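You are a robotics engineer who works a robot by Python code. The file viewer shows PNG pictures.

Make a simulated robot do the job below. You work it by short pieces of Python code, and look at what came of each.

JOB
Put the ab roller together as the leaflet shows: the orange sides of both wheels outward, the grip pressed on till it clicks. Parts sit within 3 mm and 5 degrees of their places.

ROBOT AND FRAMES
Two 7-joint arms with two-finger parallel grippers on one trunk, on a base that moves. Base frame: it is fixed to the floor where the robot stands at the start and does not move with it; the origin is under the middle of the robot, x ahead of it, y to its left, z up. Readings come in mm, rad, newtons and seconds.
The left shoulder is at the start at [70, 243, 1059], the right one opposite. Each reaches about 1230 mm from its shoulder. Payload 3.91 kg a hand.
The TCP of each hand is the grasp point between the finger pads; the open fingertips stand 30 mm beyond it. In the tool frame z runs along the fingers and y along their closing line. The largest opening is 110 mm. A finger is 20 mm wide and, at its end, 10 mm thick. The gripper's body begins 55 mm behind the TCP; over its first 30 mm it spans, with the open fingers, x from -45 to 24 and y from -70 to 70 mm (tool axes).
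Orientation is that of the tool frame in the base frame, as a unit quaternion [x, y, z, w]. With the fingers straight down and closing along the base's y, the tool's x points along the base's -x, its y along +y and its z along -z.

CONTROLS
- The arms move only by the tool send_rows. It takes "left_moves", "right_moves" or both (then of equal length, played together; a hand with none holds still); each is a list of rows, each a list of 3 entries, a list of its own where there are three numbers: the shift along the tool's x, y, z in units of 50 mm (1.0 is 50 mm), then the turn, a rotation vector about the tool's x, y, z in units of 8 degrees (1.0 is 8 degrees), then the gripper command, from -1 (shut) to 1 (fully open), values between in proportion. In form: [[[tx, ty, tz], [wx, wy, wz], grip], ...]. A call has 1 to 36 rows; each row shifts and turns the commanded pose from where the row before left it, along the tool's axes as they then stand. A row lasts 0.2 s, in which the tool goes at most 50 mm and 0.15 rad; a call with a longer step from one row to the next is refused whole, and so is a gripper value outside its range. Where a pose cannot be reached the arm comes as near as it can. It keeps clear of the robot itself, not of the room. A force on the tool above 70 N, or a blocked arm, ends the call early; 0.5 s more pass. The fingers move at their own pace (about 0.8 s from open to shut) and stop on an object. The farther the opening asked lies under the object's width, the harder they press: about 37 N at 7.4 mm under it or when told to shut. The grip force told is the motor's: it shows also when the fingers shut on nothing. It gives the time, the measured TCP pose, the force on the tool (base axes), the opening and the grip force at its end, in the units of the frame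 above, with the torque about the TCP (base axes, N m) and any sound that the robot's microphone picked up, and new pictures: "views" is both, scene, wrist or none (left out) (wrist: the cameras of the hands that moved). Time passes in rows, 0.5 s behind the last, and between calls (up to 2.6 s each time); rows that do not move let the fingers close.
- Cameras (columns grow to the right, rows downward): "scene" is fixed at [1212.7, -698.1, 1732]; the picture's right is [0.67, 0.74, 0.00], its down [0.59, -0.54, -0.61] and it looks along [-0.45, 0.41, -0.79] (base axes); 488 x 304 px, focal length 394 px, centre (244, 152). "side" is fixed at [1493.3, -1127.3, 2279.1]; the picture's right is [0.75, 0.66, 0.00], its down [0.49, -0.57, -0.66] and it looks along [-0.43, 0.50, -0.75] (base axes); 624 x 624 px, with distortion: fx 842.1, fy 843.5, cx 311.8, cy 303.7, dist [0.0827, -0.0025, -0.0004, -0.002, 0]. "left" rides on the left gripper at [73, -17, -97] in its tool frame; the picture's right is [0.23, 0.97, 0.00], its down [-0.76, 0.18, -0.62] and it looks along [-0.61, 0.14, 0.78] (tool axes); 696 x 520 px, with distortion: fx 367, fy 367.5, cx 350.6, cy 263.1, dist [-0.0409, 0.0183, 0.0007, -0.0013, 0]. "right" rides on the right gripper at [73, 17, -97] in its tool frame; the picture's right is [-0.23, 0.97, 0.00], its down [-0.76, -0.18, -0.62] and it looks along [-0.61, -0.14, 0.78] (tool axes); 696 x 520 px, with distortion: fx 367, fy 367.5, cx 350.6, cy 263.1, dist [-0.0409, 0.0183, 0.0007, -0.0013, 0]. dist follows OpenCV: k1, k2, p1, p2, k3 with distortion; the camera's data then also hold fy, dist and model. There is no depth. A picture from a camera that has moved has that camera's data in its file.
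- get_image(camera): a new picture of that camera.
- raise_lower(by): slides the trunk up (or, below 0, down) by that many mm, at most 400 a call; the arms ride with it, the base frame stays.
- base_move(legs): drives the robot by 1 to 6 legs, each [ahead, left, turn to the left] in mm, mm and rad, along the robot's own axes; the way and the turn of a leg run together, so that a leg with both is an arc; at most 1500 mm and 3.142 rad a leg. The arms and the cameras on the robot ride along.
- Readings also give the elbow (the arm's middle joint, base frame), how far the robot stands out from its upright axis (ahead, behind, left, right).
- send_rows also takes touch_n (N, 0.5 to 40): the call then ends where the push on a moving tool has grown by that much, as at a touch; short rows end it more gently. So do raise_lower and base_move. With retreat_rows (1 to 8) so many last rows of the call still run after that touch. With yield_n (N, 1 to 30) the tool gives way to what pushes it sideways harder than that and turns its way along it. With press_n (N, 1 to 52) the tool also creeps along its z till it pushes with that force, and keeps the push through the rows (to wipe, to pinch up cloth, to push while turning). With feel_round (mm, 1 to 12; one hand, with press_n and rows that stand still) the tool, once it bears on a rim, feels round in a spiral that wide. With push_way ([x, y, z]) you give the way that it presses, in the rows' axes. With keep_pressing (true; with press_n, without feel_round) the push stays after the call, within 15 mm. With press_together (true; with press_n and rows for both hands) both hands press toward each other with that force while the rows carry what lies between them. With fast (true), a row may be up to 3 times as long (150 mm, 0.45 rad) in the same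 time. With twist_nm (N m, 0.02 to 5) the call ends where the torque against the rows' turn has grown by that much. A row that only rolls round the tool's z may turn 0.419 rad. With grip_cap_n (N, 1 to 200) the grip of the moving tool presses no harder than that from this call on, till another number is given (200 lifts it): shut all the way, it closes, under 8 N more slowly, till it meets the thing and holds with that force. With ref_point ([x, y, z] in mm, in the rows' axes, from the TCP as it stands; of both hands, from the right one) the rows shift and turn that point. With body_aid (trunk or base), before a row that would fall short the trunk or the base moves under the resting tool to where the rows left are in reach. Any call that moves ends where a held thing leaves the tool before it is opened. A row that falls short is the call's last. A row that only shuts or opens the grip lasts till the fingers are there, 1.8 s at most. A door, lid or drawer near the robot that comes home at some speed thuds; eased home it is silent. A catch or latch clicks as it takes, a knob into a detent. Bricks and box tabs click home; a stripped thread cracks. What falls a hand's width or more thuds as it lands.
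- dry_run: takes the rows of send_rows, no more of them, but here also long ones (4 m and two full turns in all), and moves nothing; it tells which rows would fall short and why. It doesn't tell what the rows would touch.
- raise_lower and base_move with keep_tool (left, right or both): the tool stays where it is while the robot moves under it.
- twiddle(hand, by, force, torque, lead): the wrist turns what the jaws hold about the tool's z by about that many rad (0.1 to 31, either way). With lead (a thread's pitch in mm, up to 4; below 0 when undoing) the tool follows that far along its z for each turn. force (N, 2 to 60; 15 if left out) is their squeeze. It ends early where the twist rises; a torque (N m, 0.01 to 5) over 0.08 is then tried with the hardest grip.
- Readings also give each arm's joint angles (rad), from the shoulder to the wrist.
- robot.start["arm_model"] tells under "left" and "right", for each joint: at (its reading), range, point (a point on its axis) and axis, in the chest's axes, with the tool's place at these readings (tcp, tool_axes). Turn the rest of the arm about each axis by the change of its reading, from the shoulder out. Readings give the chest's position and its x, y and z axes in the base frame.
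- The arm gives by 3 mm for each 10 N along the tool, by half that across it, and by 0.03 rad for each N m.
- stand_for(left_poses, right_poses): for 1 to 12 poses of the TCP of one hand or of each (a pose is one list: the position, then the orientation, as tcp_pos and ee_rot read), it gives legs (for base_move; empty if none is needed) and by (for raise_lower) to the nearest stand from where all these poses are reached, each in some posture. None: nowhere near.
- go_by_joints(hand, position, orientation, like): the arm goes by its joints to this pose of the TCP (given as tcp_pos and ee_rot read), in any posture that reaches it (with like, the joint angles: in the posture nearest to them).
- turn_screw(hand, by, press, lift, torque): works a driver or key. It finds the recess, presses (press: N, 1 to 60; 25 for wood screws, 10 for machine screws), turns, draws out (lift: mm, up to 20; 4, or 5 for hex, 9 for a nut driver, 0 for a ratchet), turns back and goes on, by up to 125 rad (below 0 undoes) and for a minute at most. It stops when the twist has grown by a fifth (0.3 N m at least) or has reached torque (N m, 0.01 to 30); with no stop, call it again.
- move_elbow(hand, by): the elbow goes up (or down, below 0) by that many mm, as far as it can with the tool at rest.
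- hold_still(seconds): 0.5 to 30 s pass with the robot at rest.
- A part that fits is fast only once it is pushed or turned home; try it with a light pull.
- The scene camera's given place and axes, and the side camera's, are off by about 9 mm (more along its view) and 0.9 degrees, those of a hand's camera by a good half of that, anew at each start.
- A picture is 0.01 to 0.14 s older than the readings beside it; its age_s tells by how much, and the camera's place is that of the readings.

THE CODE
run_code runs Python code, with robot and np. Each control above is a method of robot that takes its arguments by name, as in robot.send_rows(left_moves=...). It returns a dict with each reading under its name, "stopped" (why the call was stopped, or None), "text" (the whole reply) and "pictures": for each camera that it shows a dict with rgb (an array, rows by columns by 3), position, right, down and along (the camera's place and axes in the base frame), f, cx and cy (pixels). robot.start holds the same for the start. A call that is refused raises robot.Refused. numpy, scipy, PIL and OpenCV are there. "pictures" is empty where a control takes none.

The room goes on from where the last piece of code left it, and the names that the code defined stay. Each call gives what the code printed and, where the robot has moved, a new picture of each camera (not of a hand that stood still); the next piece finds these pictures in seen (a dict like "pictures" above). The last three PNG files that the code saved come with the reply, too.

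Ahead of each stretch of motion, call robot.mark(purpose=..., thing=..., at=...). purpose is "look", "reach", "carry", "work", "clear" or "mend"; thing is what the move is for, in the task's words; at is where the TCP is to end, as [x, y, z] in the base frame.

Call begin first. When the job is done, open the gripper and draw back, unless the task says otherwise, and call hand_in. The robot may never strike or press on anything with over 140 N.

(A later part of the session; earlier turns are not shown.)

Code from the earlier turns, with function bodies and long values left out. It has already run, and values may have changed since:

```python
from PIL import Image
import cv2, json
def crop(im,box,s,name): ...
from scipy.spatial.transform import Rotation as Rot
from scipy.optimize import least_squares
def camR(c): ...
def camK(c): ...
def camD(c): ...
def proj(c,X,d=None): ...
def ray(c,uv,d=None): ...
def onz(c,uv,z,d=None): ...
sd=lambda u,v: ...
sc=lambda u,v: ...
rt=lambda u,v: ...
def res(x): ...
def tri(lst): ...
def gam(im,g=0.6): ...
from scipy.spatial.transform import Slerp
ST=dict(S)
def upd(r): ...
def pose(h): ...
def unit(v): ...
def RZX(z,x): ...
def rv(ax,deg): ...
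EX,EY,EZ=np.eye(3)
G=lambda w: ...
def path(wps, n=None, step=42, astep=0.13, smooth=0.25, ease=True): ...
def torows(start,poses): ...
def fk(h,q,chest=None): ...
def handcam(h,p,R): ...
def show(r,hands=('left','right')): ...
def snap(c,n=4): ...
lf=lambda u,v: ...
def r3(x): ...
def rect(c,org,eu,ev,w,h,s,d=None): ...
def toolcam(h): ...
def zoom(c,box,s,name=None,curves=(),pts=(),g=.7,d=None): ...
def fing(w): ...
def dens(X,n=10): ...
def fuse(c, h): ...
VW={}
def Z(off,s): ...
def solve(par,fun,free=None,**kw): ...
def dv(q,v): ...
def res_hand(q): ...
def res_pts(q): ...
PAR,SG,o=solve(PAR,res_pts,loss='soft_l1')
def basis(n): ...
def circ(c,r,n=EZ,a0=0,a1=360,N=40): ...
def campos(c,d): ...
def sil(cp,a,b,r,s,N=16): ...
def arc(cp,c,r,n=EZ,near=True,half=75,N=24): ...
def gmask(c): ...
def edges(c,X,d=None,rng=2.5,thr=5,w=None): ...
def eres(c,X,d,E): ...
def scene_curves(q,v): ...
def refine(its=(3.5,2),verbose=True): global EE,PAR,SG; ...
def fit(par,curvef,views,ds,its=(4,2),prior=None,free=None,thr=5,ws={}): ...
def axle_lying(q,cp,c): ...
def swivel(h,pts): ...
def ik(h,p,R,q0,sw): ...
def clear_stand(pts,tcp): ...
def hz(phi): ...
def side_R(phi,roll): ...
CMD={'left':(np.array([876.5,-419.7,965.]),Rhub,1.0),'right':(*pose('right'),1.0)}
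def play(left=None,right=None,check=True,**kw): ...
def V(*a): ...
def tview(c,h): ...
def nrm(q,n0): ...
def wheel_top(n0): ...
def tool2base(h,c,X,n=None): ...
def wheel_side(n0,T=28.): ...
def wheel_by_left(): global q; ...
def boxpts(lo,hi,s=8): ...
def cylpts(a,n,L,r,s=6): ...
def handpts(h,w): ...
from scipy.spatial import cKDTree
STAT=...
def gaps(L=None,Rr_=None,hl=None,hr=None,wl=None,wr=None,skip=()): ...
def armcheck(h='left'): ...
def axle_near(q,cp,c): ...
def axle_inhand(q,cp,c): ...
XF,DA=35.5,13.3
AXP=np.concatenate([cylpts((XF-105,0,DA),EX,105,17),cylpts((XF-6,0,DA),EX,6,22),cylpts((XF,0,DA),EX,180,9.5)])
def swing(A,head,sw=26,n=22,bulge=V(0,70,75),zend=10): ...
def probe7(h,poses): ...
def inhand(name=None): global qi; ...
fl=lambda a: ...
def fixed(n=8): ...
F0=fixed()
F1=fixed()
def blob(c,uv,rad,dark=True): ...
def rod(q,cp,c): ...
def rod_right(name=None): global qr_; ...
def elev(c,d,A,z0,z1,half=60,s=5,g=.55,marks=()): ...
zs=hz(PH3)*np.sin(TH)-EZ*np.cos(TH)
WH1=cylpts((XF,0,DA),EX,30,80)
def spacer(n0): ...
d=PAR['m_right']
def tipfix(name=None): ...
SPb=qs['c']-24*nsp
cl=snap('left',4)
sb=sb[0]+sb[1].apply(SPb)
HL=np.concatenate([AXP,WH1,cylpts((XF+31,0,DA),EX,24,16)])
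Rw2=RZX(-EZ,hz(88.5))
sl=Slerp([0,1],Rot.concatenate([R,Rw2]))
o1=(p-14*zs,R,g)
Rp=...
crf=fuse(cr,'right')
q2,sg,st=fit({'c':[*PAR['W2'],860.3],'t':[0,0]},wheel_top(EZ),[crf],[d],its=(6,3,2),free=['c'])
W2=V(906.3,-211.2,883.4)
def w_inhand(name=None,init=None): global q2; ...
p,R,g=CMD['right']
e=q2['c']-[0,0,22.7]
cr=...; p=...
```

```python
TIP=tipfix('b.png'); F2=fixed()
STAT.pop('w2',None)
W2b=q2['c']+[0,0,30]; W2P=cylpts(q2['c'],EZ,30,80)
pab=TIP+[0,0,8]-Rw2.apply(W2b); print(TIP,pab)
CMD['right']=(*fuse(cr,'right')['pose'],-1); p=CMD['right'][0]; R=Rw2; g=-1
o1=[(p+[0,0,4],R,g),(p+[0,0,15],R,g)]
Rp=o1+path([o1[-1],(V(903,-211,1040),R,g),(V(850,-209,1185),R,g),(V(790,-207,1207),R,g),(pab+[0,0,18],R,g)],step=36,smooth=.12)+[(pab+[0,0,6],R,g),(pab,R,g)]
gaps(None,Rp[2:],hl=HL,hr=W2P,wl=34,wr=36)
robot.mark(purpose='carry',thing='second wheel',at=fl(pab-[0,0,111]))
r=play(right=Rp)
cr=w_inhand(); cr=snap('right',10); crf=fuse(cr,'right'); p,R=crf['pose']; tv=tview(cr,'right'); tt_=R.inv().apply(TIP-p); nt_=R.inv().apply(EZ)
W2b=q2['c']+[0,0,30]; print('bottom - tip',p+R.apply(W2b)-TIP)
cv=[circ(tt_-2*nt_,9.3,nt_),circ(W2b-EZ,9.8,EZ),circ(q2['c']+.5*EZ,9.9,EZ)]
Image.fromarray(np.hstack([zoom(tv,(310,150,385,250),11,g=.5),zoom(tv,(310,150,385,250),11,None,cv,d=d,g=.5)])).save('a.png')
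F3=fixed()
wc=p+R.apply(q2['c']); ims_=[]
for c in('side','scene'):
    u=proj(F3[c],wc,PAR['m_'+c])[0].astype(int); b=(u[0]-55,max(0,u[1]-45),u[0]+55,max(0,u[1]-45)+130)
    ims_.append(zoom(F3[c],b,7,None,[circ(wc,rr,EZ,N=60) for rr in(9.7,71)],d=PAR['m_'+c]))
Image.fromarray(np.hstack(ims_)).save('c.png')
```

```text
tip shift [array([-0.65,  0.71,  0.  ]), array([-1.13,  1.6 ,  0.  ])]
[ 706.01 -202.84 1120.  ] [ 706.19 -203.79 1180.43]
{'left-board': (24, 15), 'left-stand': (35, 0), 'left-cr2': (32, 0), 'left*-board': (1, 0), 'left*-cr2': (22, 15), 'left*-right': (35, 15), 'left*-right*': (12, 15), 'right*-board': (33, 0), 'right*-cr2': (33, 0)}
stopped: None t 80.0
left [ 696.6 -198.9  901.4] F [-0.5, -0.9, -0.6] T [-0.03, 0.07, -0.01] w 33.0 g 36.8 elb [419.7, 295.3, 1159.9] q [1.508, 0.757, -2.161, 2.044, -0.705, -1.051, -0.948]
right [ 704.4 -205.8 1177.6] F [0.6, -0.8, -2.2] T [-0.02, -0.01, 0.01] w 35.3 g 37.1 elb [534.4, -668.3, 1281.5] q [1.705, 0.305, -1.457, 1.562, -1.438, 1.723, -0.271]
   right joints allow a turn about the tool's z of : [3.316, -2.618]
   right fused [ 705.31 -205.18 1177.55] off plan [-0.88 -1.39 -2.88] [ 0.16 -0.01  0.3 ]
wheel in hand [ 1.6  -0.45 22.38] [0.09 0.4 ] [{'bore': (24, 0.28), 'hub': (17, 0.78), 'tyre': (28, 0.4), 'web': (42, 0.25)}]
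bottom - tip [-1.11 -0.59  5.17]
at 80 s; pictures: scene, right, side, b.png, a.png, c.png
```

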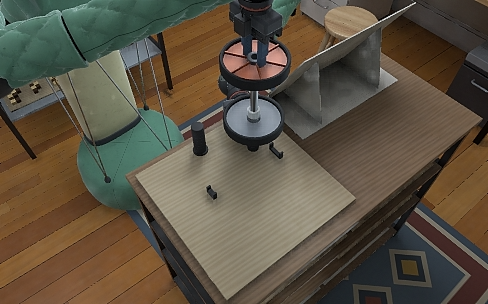

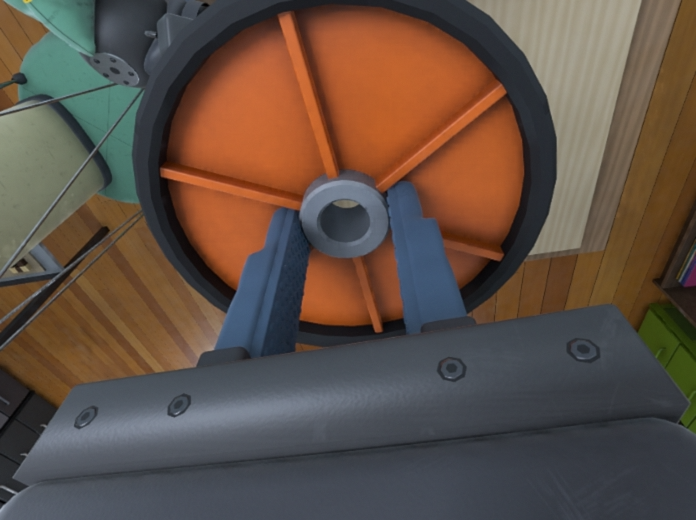

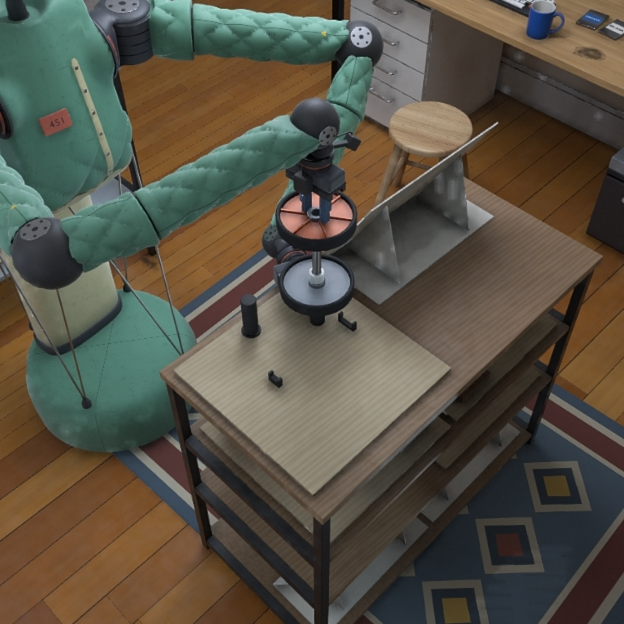

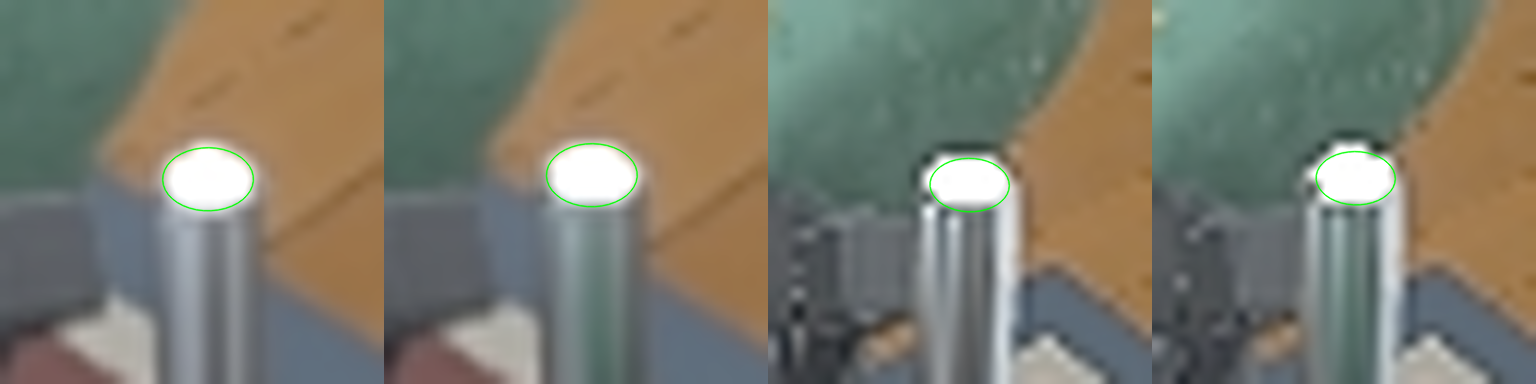

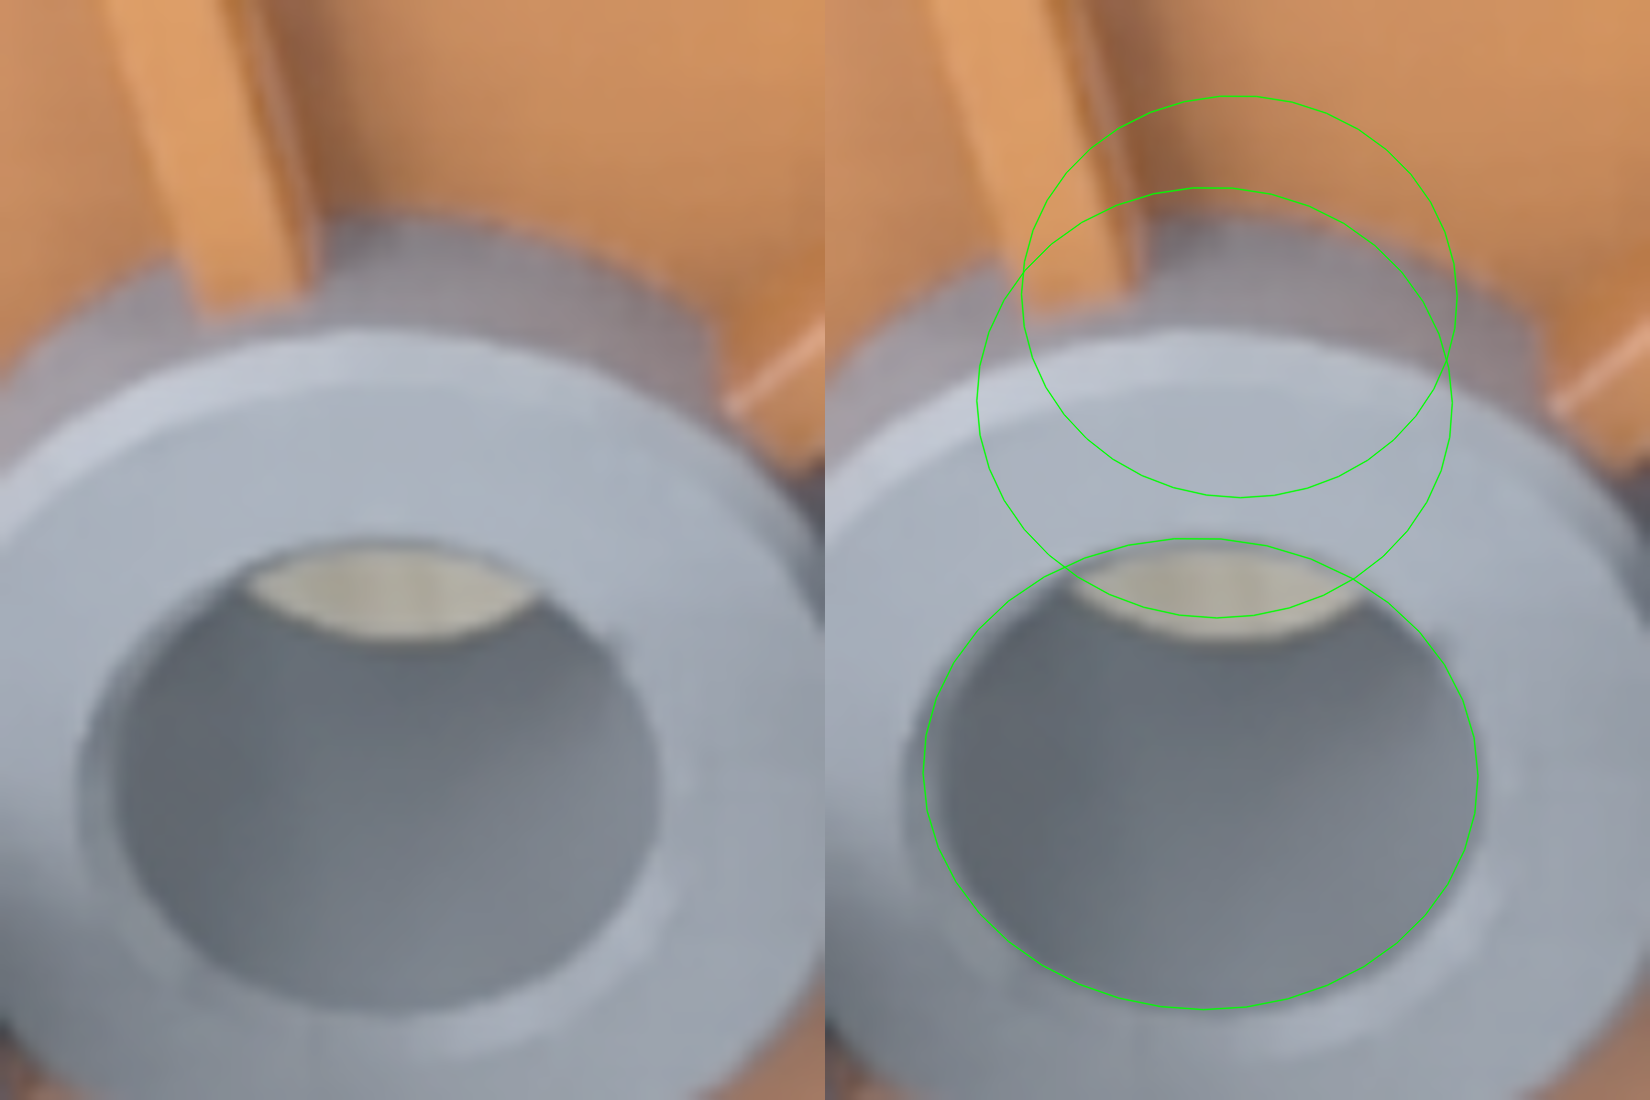

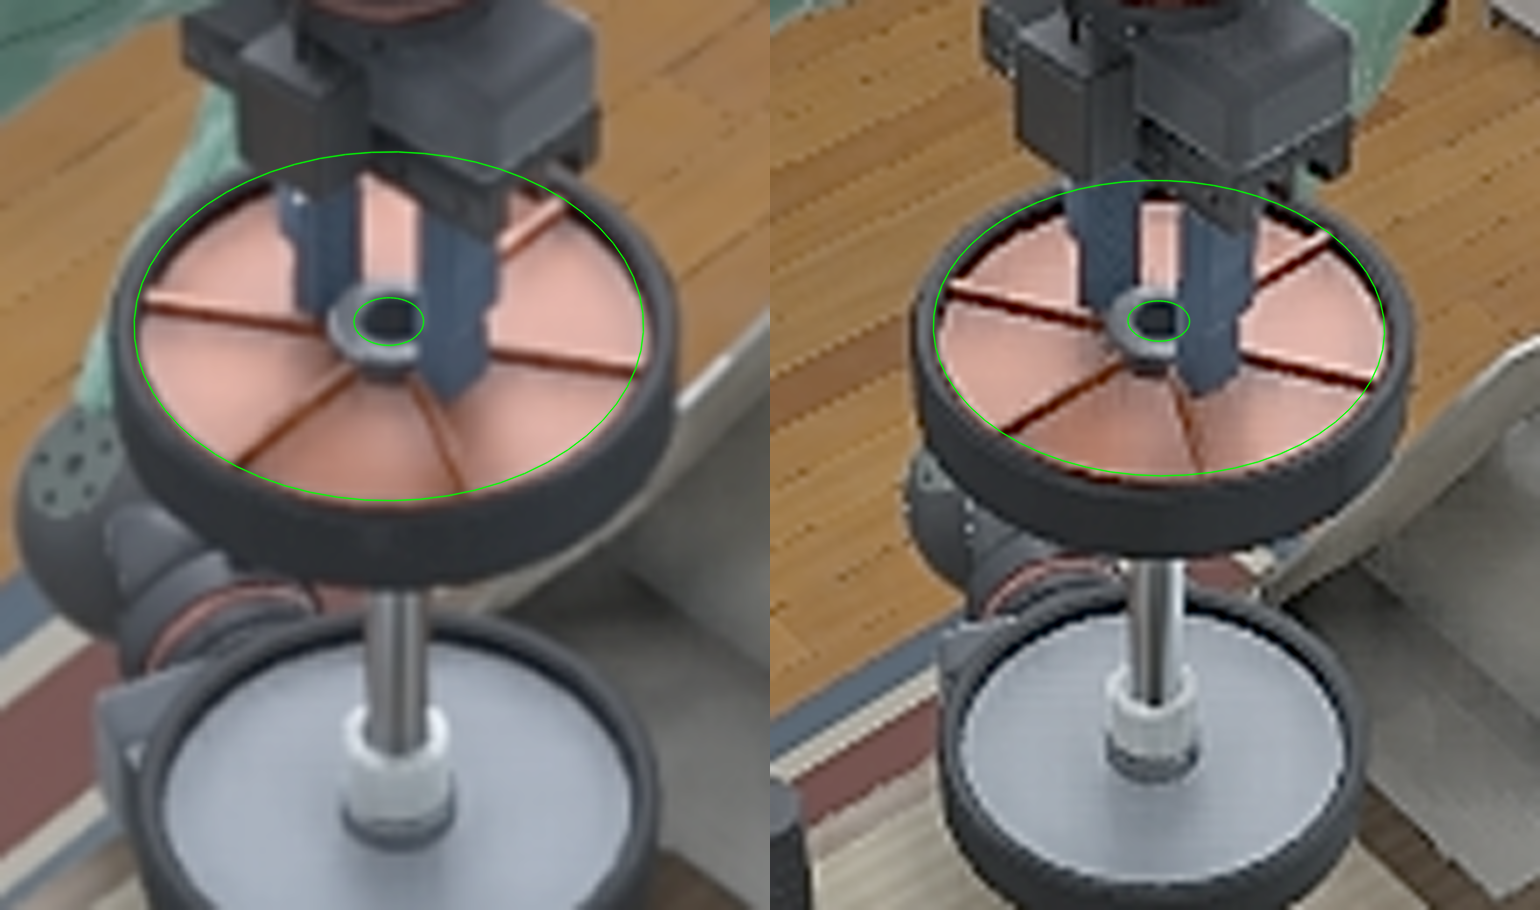

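```python
def outline(q,cp,c):
    o=np.r_[q['c'],q['z']]; u,v=basis(EZ); w=cp-o; a=np.degrees(np.arctan2(w@v,w@u))
    return {'far1':circ(o+13*EZ,79.5,EZ,a+100,a+140,16),'far2':circ(o+13*EZ,79.5,EZ,a+225,a+255,14),'near':circ(o-13*EZ,79.5,EZ,a+10,a+80,24),'lip':circ(o+15*EZ,71.3,EZ,a-15,a+60,24),'s':sil(cp,o-11*EZ,o+11*EZ,79.7,1,8),'web':circ(o+6*EZ,71.3,EZ,a+225,a+275,16),'web2':circ(o+6*EZ,71.3,EZ,a+95,a+135,16)}
for c in('side','scene'):
    a,_,s1=fit({'c':[709.5,-203],'z':[1143.2]},outline,[F1[c]],[PAR['m_'+c]],its=(2.5,1.5,1.2),free=['c'])
    b,_,s2=fit({'c':[706,-204],'z':[1140.15]},outline,[F3[c]],[PAR['m_'+c]],its=(2.5,1.5,1.2),free=['c'])
    print(c,a['c'],b['c'],b['c']-a['c'],s1,s2)
    for F in(F0,F1,F2,F3):
        im=elev(F[c],PAR['m_'+c],(707,-204),1005,1030,half=16,s=10,g=1)[...,[0,2]].astype(float)
        qq,_,st=fit({'tip':[707,-204,1034],'t':[0,0],'n0':EZ,'ra':[9.3],'len':[28]},rod,[F[c]],[PAR['m_'+c]],its=(1.5,1.2),free=['tip'],prior=lambda q:(q['tip']-[707,-204,1034])/5); print('  rod',round((qq['tip']-[707,-204,1034])@F[c]['right'],2),st)
```

```text
side [ 712.93 -207.41] [ 705.64 -201.72] [-7.29  5.69] [{'far1': (16, 0.32), 'far2': (14, 0.34), 'near': (16, 0.49), 'lip': (24, 0.3), 's': (8, 0.15), 'web': (16, 0.31), 'web2': (16, 0.08)}] [{'far1': (10, 0.36), 'far2': (14, 0.07), 'near': (24, 0.35), 'lip': (24, 0.65), 's': (7, 0.09), 'web': (16, 0.12), 'web2': (16, 0.13)}]
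  rod 0.2 [{'a1': (58, 0.11), 'a-1': (58, 0.09)}]
  rod 0.64 [{'a1': (41, 0.12), 'a-1': (62, 0.08)}]
  rod 0.37 [{'a1': (69, 0.09), 'a-1': (68, 0.01)}]
  rod 0.46 [{'a1': (67, 0.1), 'a-1': (66, 0.1)}]
scene [ 713.81 -208.16] [ 705.71 -202.31] [-8.1   5.85] [{'far1': (14, 0.21), 'far2': (14, 0.2), 'near': (21, 0.7), 'lip': (24, 0.1), 's': (8, 0.1), 'web': (16, 0.3), 'web2': (16, 0.09)}] [{'far1': (13, 0.26), 'far2': (14, 0.2), 'near': (24, 0.25), 'lip': (24, 0.49), 's': (8, 0.09), 'web': (15, 0.07), 'web2': (16, 0.06)}]
  rod 1.31 [{'a1': (33, 0.79), 'a-1': (57, 0.1)}]
  rod 1.39 [{'a1': (66, 0.51), 'a-1': (70, 0.08)}]
  rod 0.48 [{'a1': (65, 0.13), 'a-1': (12, 0.2)}]
  rod 0.53 [{'a1': (65, 0.19), 'a-1': (11, 0.19)}]
at 80 s; pictures: none, as the robot has not moved
```

```python
rows_=[]
for c in('side','scene'):
    ims_=[]
    for F,z,ctr in((F1,1158.2,(709.5,-203.0)),(F3,1155.15,(705.1,-204.3))):
        ru=np.array(F[c]['right']); dn=np.cross(ru,EZ)
        a=gam(rect(F[c],V(*ctr,z)-95*ru-95*dn,ru,dn,190,215,4,PAR['m_'+c]),.7).copy()
        for rr in(10,18,71.3,78): cv2.circle(a,(380,380),int(rr*4),(0,255,0),1,cv2.LINE_AA)
        ims_.append(a)
    Image.fromarray(np.hstack(ims_)).save('a.png' if c=='side' else 'b.png')
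```

```text
at 80 s; pictures: a.png, b.png
```

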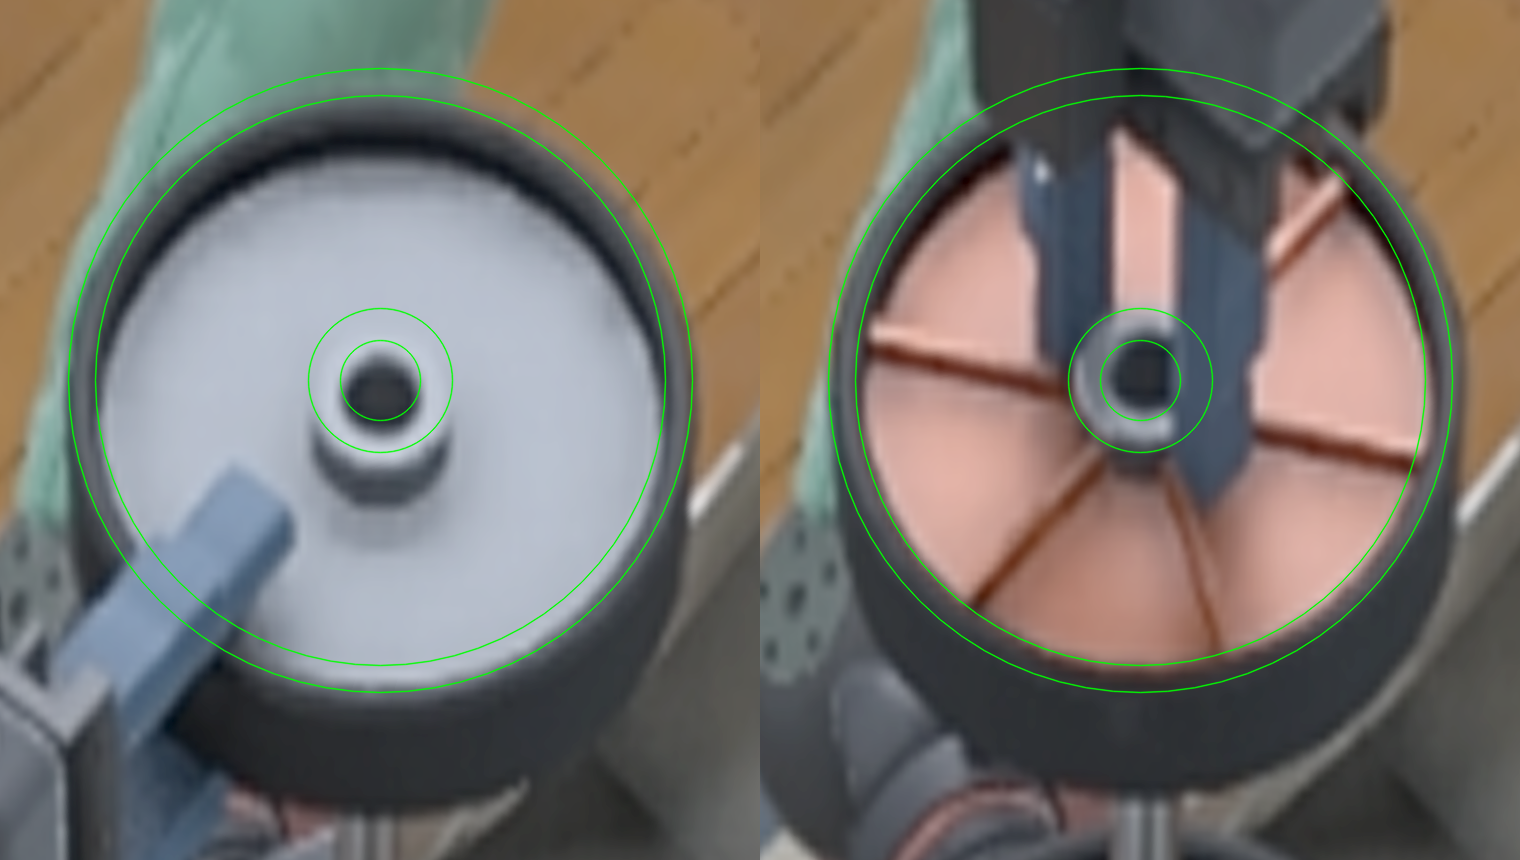

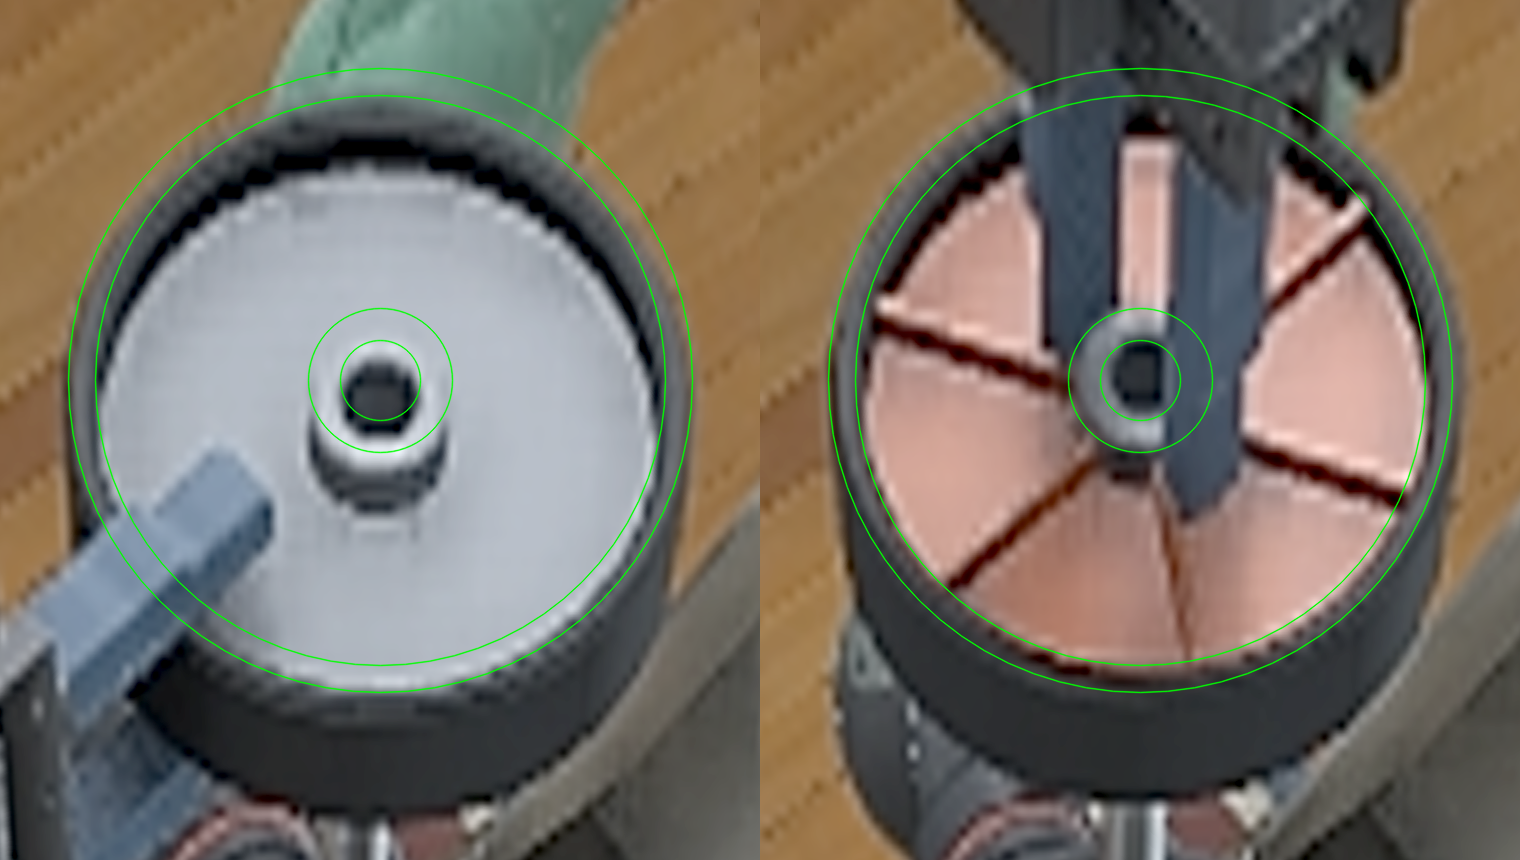

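```python
p,R,g=CMD['right']; p=p+V(.6,-.7,0)
r=play(right=[(p-[0,0,z],R,g) for z in(2,4,5.5,7,8.5,10,12,14,17,21,26,31,36,41,46,46,46)],touch_n=4)
cr=w_inhand(None,{'c':[.94,-.2,22.43],'t':[-.006,.002]}); tv=tview(snap('right',8),'right')
zoom(tv,(290,150,400,290),8,'a.png',g=.5);
```

```text
stopped: None t 83.6
left [ 696.7 -198.9  901.4] F [0.9, 0.4, -0.5] T [0.01, 0.07, 0.02] w 33.0 g 36.9 elb [419.7, 295.3, 1159.9] q [1.508, 0.757, -2.161, 2.044, -0.705, -1.051, -0.949]
right [ 706.3 -205.8 1134.5] F [0.1, -0.3, -2.0] T [-0.03, -0.01, 0.03] w 35.3 g 37.1 elb [534.8, -674.3, 1259.2] q [1.662, 0.312, -1.482, 1.581, -1.477, 1.684, -0.267]
   left_mean force : [-0.03, 0.2, -0.87]
   right_mean force : [0.01, -0.03, -1.8]
   right joints allow a turn about the tool's z of : [3.316, -2.618]
   right fused [ 706.14 -205.92 1134.64] off plan [-0.65 -1.43  0.21] [0.14 0.04 0.31]
wheel in hand [ 1.64 -0.09 22.31] [0.05 0.09] [{'bore': (24, 0.22), 'hub': (17, 0.92), 'tyre': (29, 0.24), 'web': (41, 0.27)}]
at 84 s; pictures: scene, right, left, side, a.png
```

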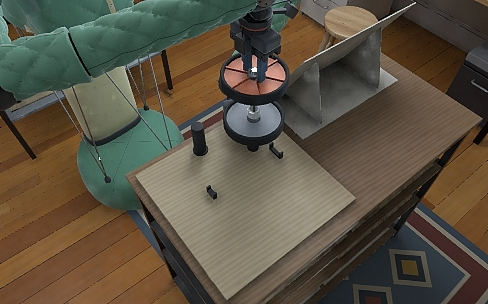

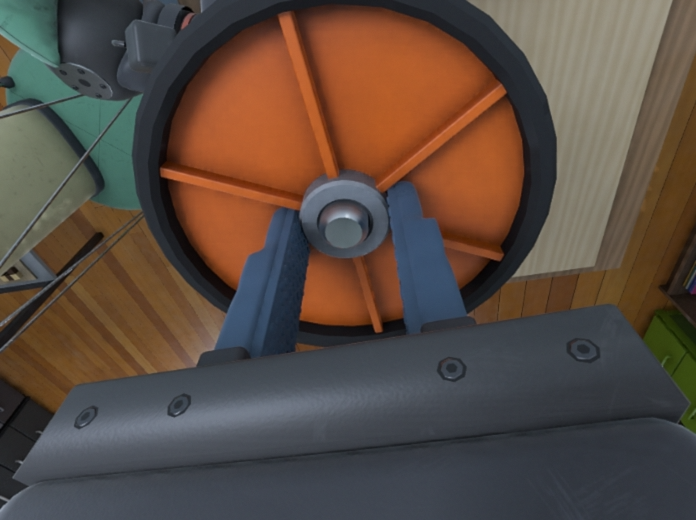

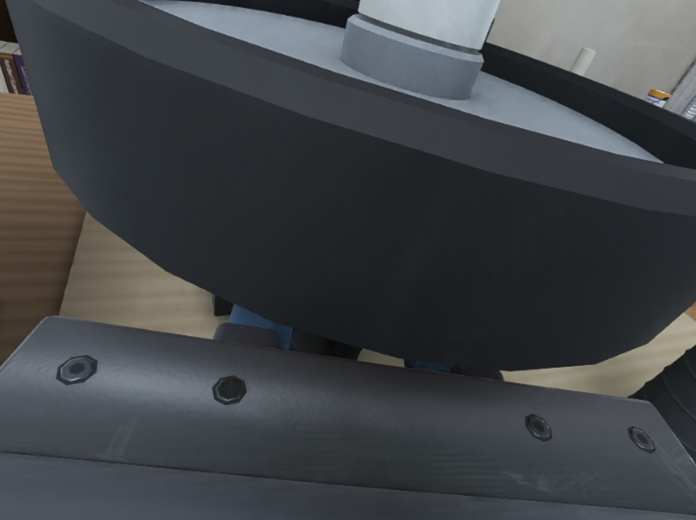

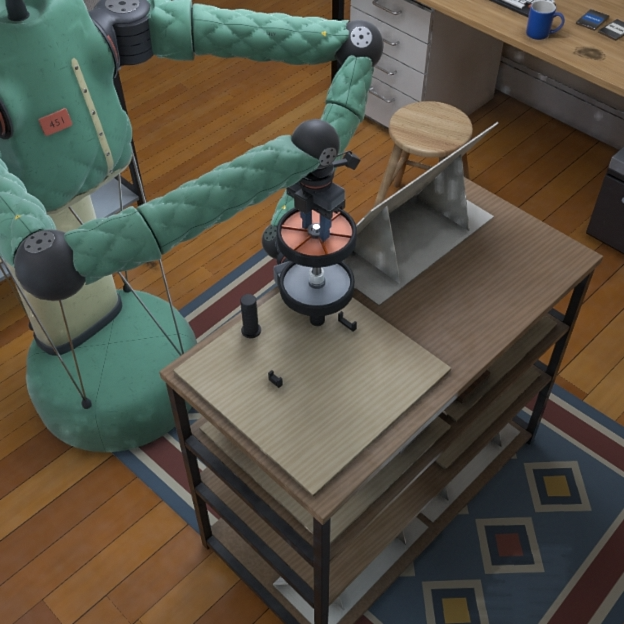

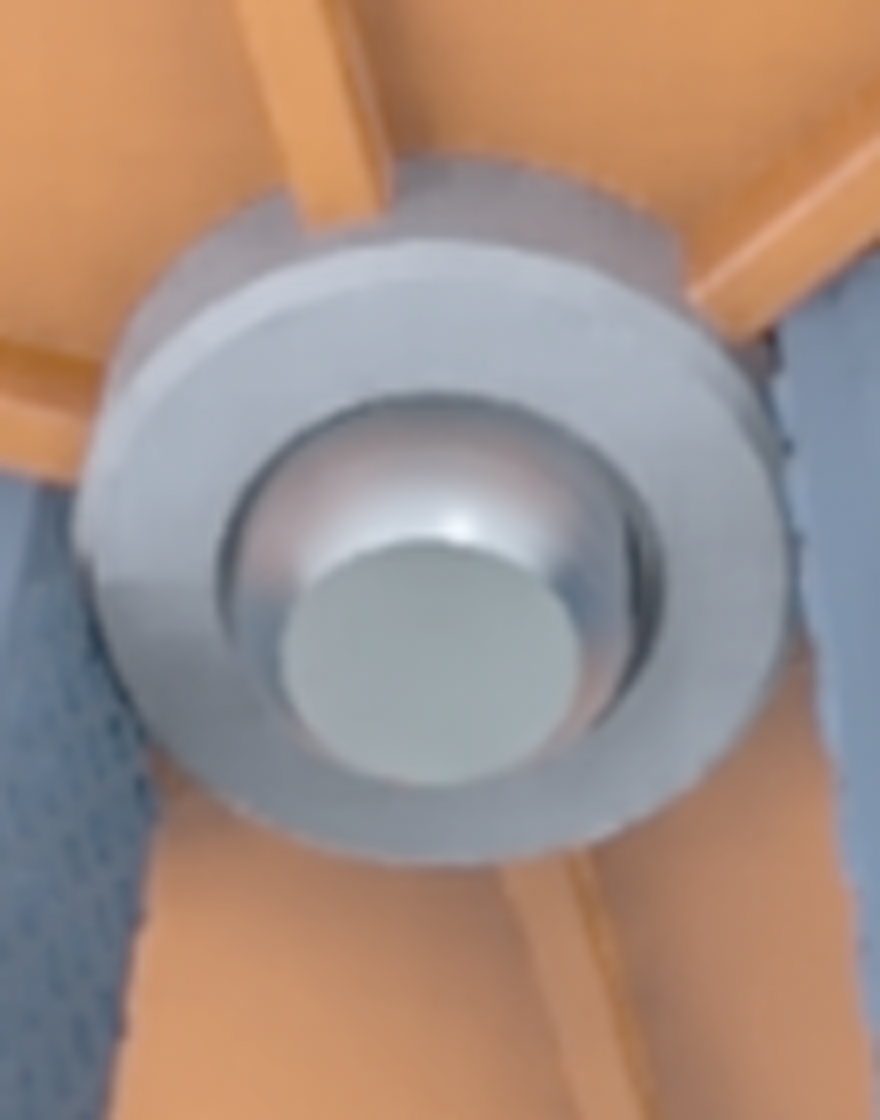

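```python
crf=fuse(snap('right',6),'right')
zz=Z((290,150),8); uv=np.array([zz(280,660),zz(430,537),zz(581,665),zz(430,784),zz(325,572),zz(537,578)])
for z in(1118,1120,1122):
    X=onz(crf,uv,z,d); o=least_squares(lambda c:np.linalg.norm(X[:,:2]-c[:2],axis=1)-c[2],[706,-204,7]); print(z,o.x)
PTH=crf['pose']; print(PTH[0]+PTH[1].apply([1.2,-.2,22.4])); F4=fixed()
p,R,g=CMD['right']
r=play(right=[(p-[.2*z/64,0,z],R,g) for z in(7,20,34,46,55,61,64)])
if r['stopped'] is None:
    p,R,g=CMD['right']
    robot.mark(purpose='clear',thing='second wheel',at=fl(p+[0,-50,10]))
    r=play(right=[(p,R,G(54))])
```

```text
1118 [ 705.34 -205.56    7.11]
1120 [ 705.75 -204.26    6.99]
1122 [ 706.16 -202.97    6.87]
[ 705.95 -204.66 1112.24]
stopped: None t 85.5
left [ 696.7 -198.9  901.3] F [0.0, -0.3, -1.6] T [0.04, 0.02, -0.02] w 33.0 g 37.5 elb [419.7, 295.3, 1159.9] q [1.508, 0.757, -2.161, 2.044, -0.705, -1.051, -0.948]
right [ 706.9 -204.2 1069.5] F [0.7, -0.2, -2.0] T [-0.05, 0.01, 0.04] w 35.3 g 36.8 elb [536.3, -677.3, 1221.9] q [1.599, 0.319, -1.52, 1.6, -1.538, 1.627, -0.264]
   right joints allow a turn about the tool's z of : [3.142, -2.618]
   right fused [ 707.05 -205.34 1069.04] off plan [ 0.46 -0.85 -1.39] [ 0.12 -0.04  0.28]
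stopped: None t 86.0
left [ 696.6 -198.9  901.3] F [0.5, -0.7, -2.2] T [0.03, 0.07, -0.01] w 33.0 g 37.2 elb [419.7, 295.3, 1159.9] q [1.508, 0.757, -2.161, 2.044, -0.707, -1.051, -0.948]
right [ 706.4 -205.8 1070.5] F [-0.2, -0.5, -0.6] T [-0.03, 0.03, 0.01] w 54.6 g 0.1 elb [535.8, -675.6, 1225.1] q [1.6, 0.319, -1.52, 1.6, -1.538, 1.628, -0.262]
   left_mean force : [-0.21, 0.28, -0.83]
   right_mean force : [0.04, -0.1, -1.38]
   right joints allow a turn about the tool's z of : [3.142, -2.618]
   right fused [ 706.87 -204.79 1070.68] off plan [ 0.28 -0.3   0.25] [ 0.12 -0.13  0.3 ]
at 86 s; pictures: scene, right, left, side
```

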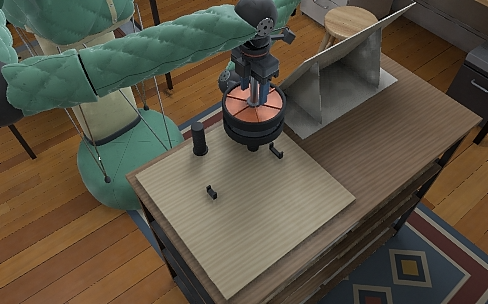

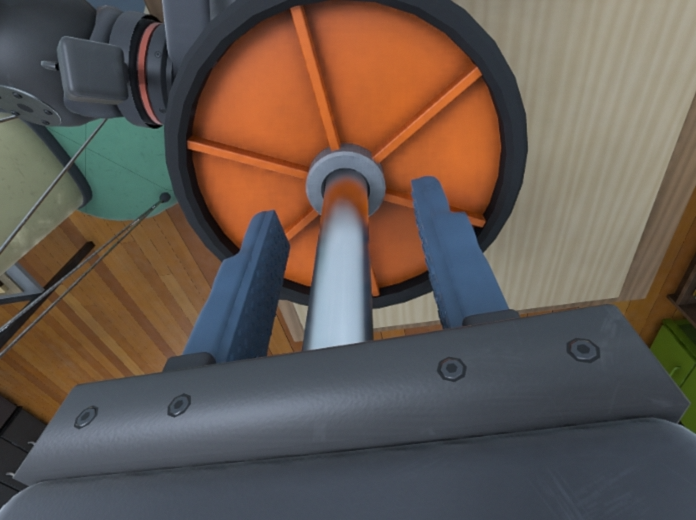

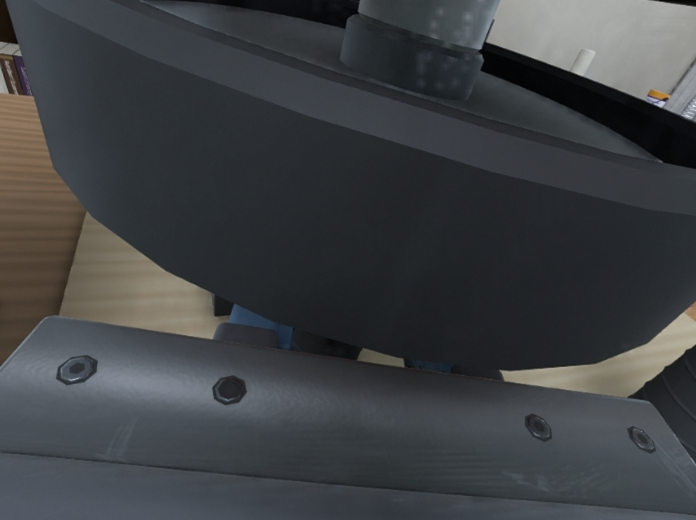

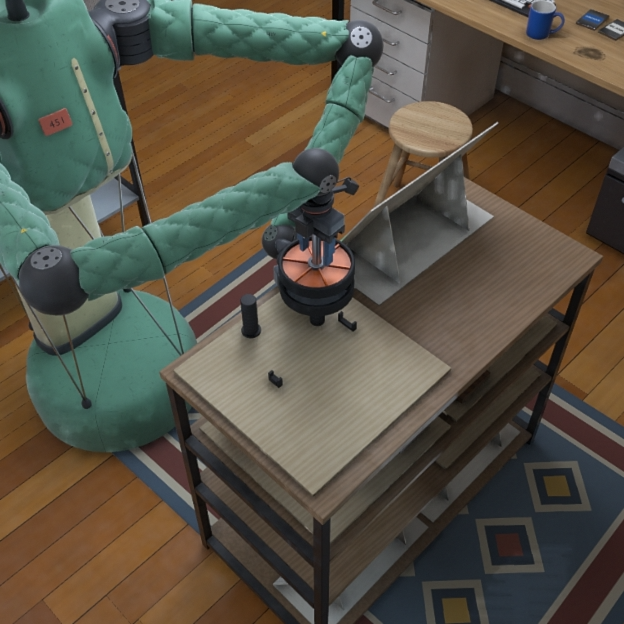

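```python
cr=snap('right',6); crf=fuse(cr,'right'); V8=crf
def wheel_top2(q,cp,c):
    n=nrm(q,EZ); o=q['c']
    return {'tyre':arc(cp,o-1.4*n,79.5,n,near=False,half=130,N=70),'web':circ(o-9.1*n,71.1,n,N=110),'hubfoot':arc(cp,o-9.1*n,18,n,near=True,half=55)}
qw,sg,st=fit({'c':[706.5,-204.5,1022],'t':[0,0]},wheel_top2,[crf],[d],its=(6,3,2)); print(qw['c'],np.degrees(qw['t']),st)
zoom(crf,(130,0,560,350),3.5,'b.png',wheel_top2(qw,campos(crf,d),0).values(),d=d)
pl_,Rl_=VW['l6']['pose']; c=VW['r4']
a=gam(rect(c,pl_+Rl_.apply([23,-90,-135]),Rl_.apply(EY),Rl_.apply(EZ),180,110,8,d),.6).copy()
for y in(-70,-60,-50,50,60,70): cv2.line(a,((y+90)*8,0),((y+90)*8,880),(0,255,0),1)
for z in(-55,-100): cv2.line(a,(0,(z+135)*8),(1440,(z+135)*8),(0,255,0),1)
Image.fromarray(a).save('a.png')
HL=np.concatenate([AXP,cylpts((XF+1,0,DA),EX,85,80)])
GRc=V(*PAR['GR'][:2],888)
for hd in(-110,-90,-60,-30,0,90,110,170,190,210,232):
    X=GRc+RZX(-EZ,hz(hd)).apply(handpts('right',50)); X=np.concatenate([X+[0,0,z] for z in(0,30,60)])
    print(hd,[round(cKDTree(CMD['left'][0]+CMD['left'][1].apply(Y)).query(X)[0].min()) for Y in(HL,handpts('left',33))])
```

```text
[ 706.6  -203.97 1020.36] [-0.41  0.  ] [{'tyre': (43, 0.59), 'web': (74, 0.25), 'hubfoot': (17, 0.44)}]
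-110 [18, 36]
-90 [15, 39]
-60 [2, 38]
-30 [1, 24]
0 [2, 22]
90 [1, 49]
110 [3, 48]
170 [2, 21]
190 [12, 21]
210 [18, 23]
232 [21, 39]
at 86 s; pictures: b.png, a.png
```

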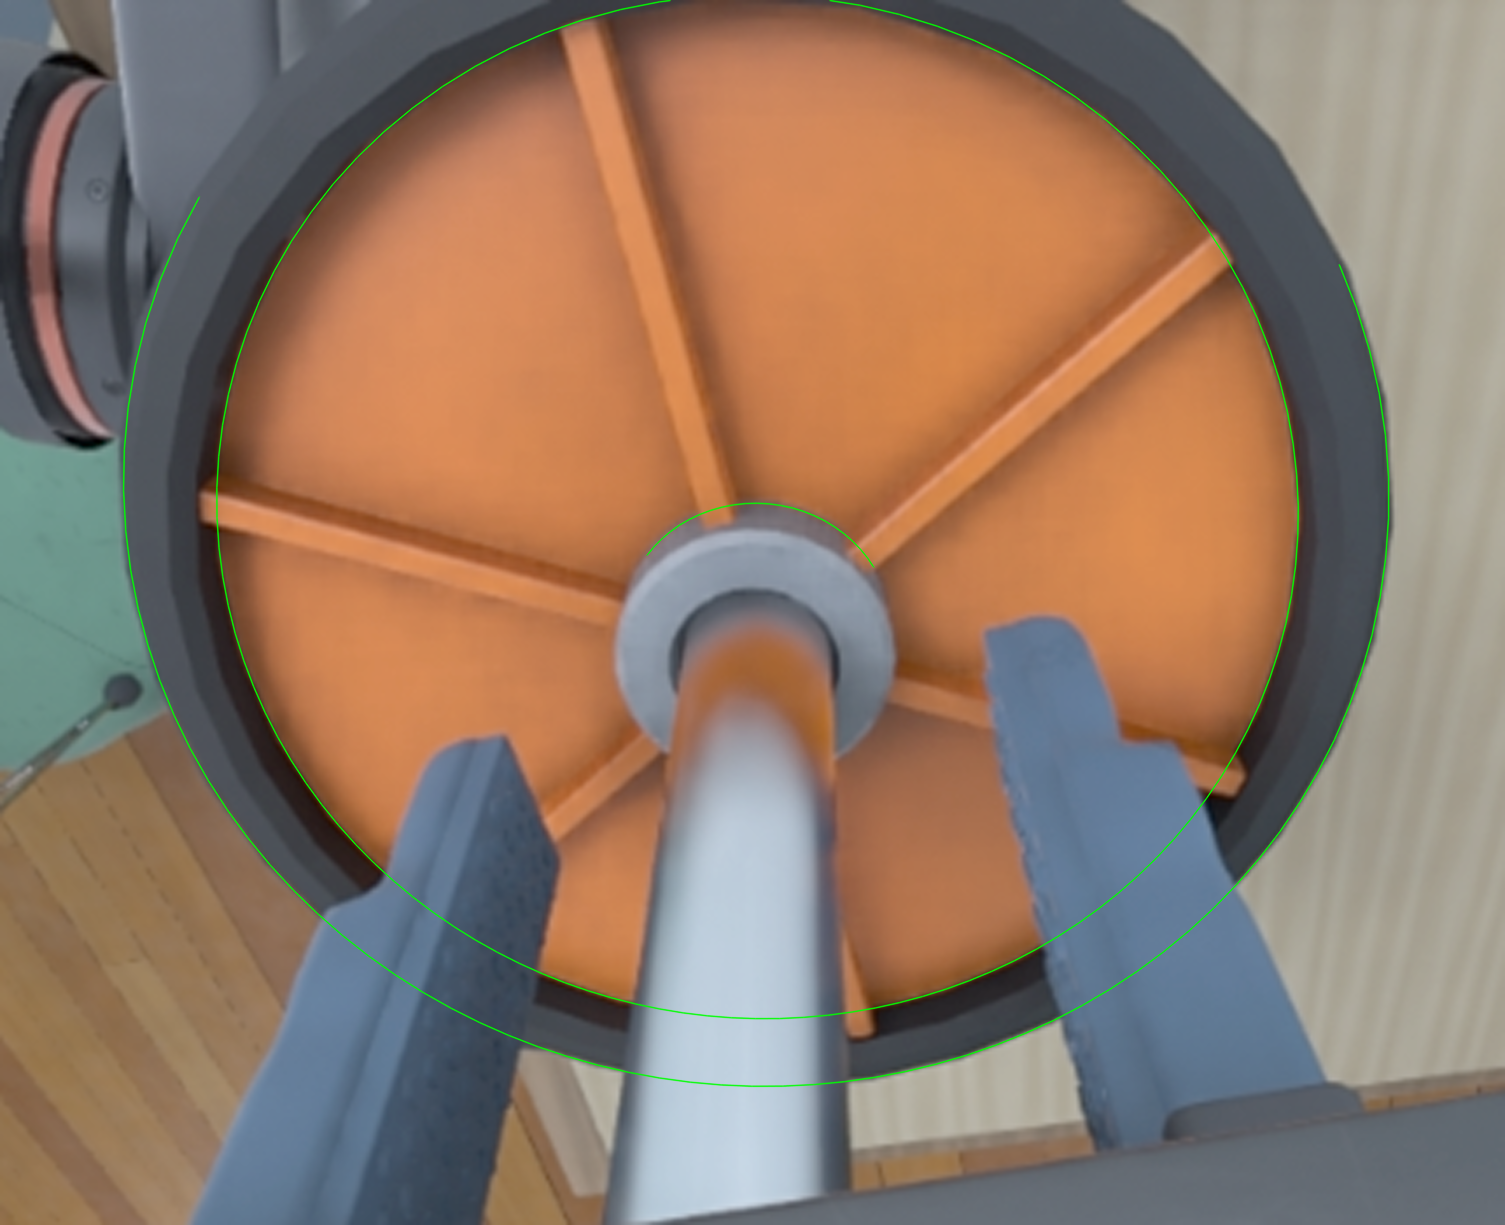

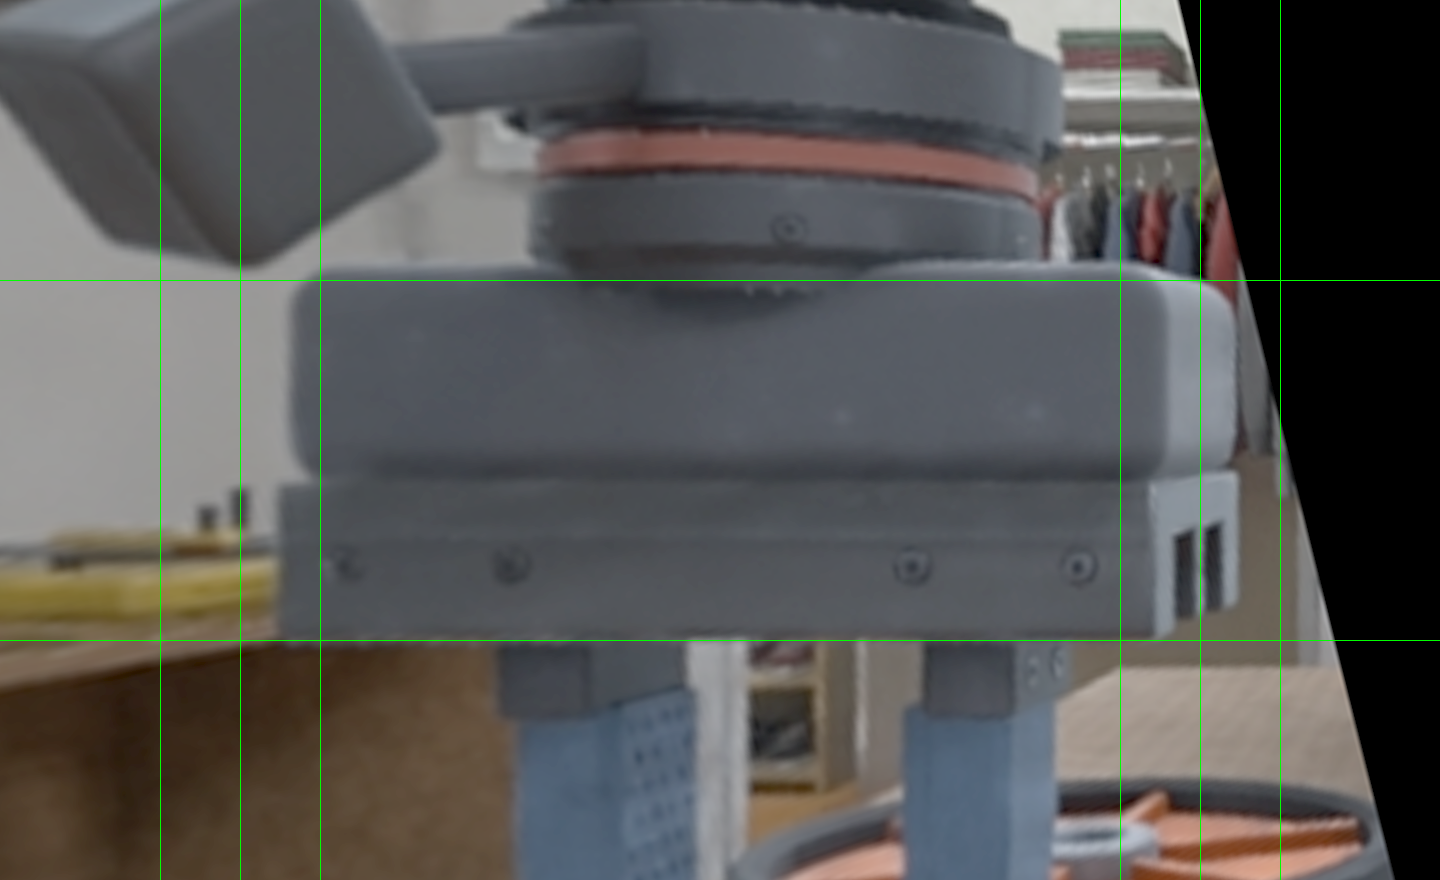

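```python
CMD['right']=(*crf['pose'],G(54)); p,R,g=CMD['right']
HG=208; Rg=RZX(-EZ,hz(HG)); yawR=lambda a:RZX(-EZ,hz(a))
o1=(p+[0,-12,7],R,g)
Rp=[o1]+path([o1,(p+[-8,-55,14],yawR(100),g),(GRc+[4,0,172],yawR(HG-22),G(56)),(GRc+[0,0,105],Rg,G(56))],smooth=.1,astep=.14)
gaps(None,Rp,hl=HL,wl=34)
tipx=V(706,-204,1120)
print(robot.dry_run(right_moves=torows(CMD['right'],Rp+[(GRc,Rg,0),(GRc+[0,0,300],Rg,0),(tipx+[0,0,80],Rg,0),(tipx+[0,0,-65],Rg,0)]))['text'])
robot.mark(purpose='reach',thing='grip',at=fl(GRc))
r=play(right=Rp)
def gripm(n0):
    def f(q,cp,c):
        n=nrm(q,n0); o=q['c']; C={'foot':arc(cp,o+.5*n,q['rf'][0],n,near=True,half=85,N=30)}
        if q['top'][0]: C['top']=arc(cp,o+104.3*n,17,n,near=False,half=85)
        for s in(1,-1): C['s%d'%s]=sil(cp,o+45*n,o+100*n,17,s,20)
        return C
    return f
cr=snap('right',6); crf=fuse(cr,'right')
qg,sg,st=fit({'c':[*PAR['GR'][:2],830.5],'t':[0,0],'rf':[22],'top':[1]},gripm(EZ),[crf],[d],its=(8,4,2),free=['c','rf'],prior=lambda q:[(q['c'][2]-830.5)/1]); print(qg,st)
zoom(crf,(130,0,560,370),3.5,'a.png',gripm(EZ)(qg,campos(crf,d),0).values(),d=d);
```

```text
{'left-board': (24, 16), 'left-stand': (35, 0), 'left-cr2': (32, 0), 'left*-board': (1, 0), 'left*-cr2': (22, 16), 'left*-right': (14, 10), 'right-grip': (30, 16)}
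every row is in reach
stopped: None t 89.8
left [ 696.6 -199.2  901.3] F [0.4, 0.3, -0.7] T [0.07, 0.1, 0.02] w 33.0 g 37.0 elb [419.7, 295.3, 1159.9] q [1.508, 0.757, -2.161, 2.042, -0.707, -1.051, -0.948]
right [ 614.1 -321.4  993.2] F [0.0, -0.3, -0.5] T [0.0, 0.0, 0.01] w 54.6 g 0.0 elb [484.2, -804.8, 1174.9] q [1.499, 0.576, -1.545, 1.946, -1.625, 1.583, -2.26]
   right joints allow a turn about the tool's z of : [5.236, -0.698]
   right fused [ 613.82 -321.82  993.18] off plan [-1.98 -1.28  0.18] [-0.09  0.19  0.22]
{'c': array([ 616.07, -321.04,  831.26]), 't': array([0., 0.]), 'rf': array([21.82]), 'top': array([1.])} [{'foot': (30, 0.1), 'top': (24, 0.15), 's1': (20, 0.55), 's-1': (20, 0.69)}]
at 90 s; pictures: scene, right, left, side, a.png
```

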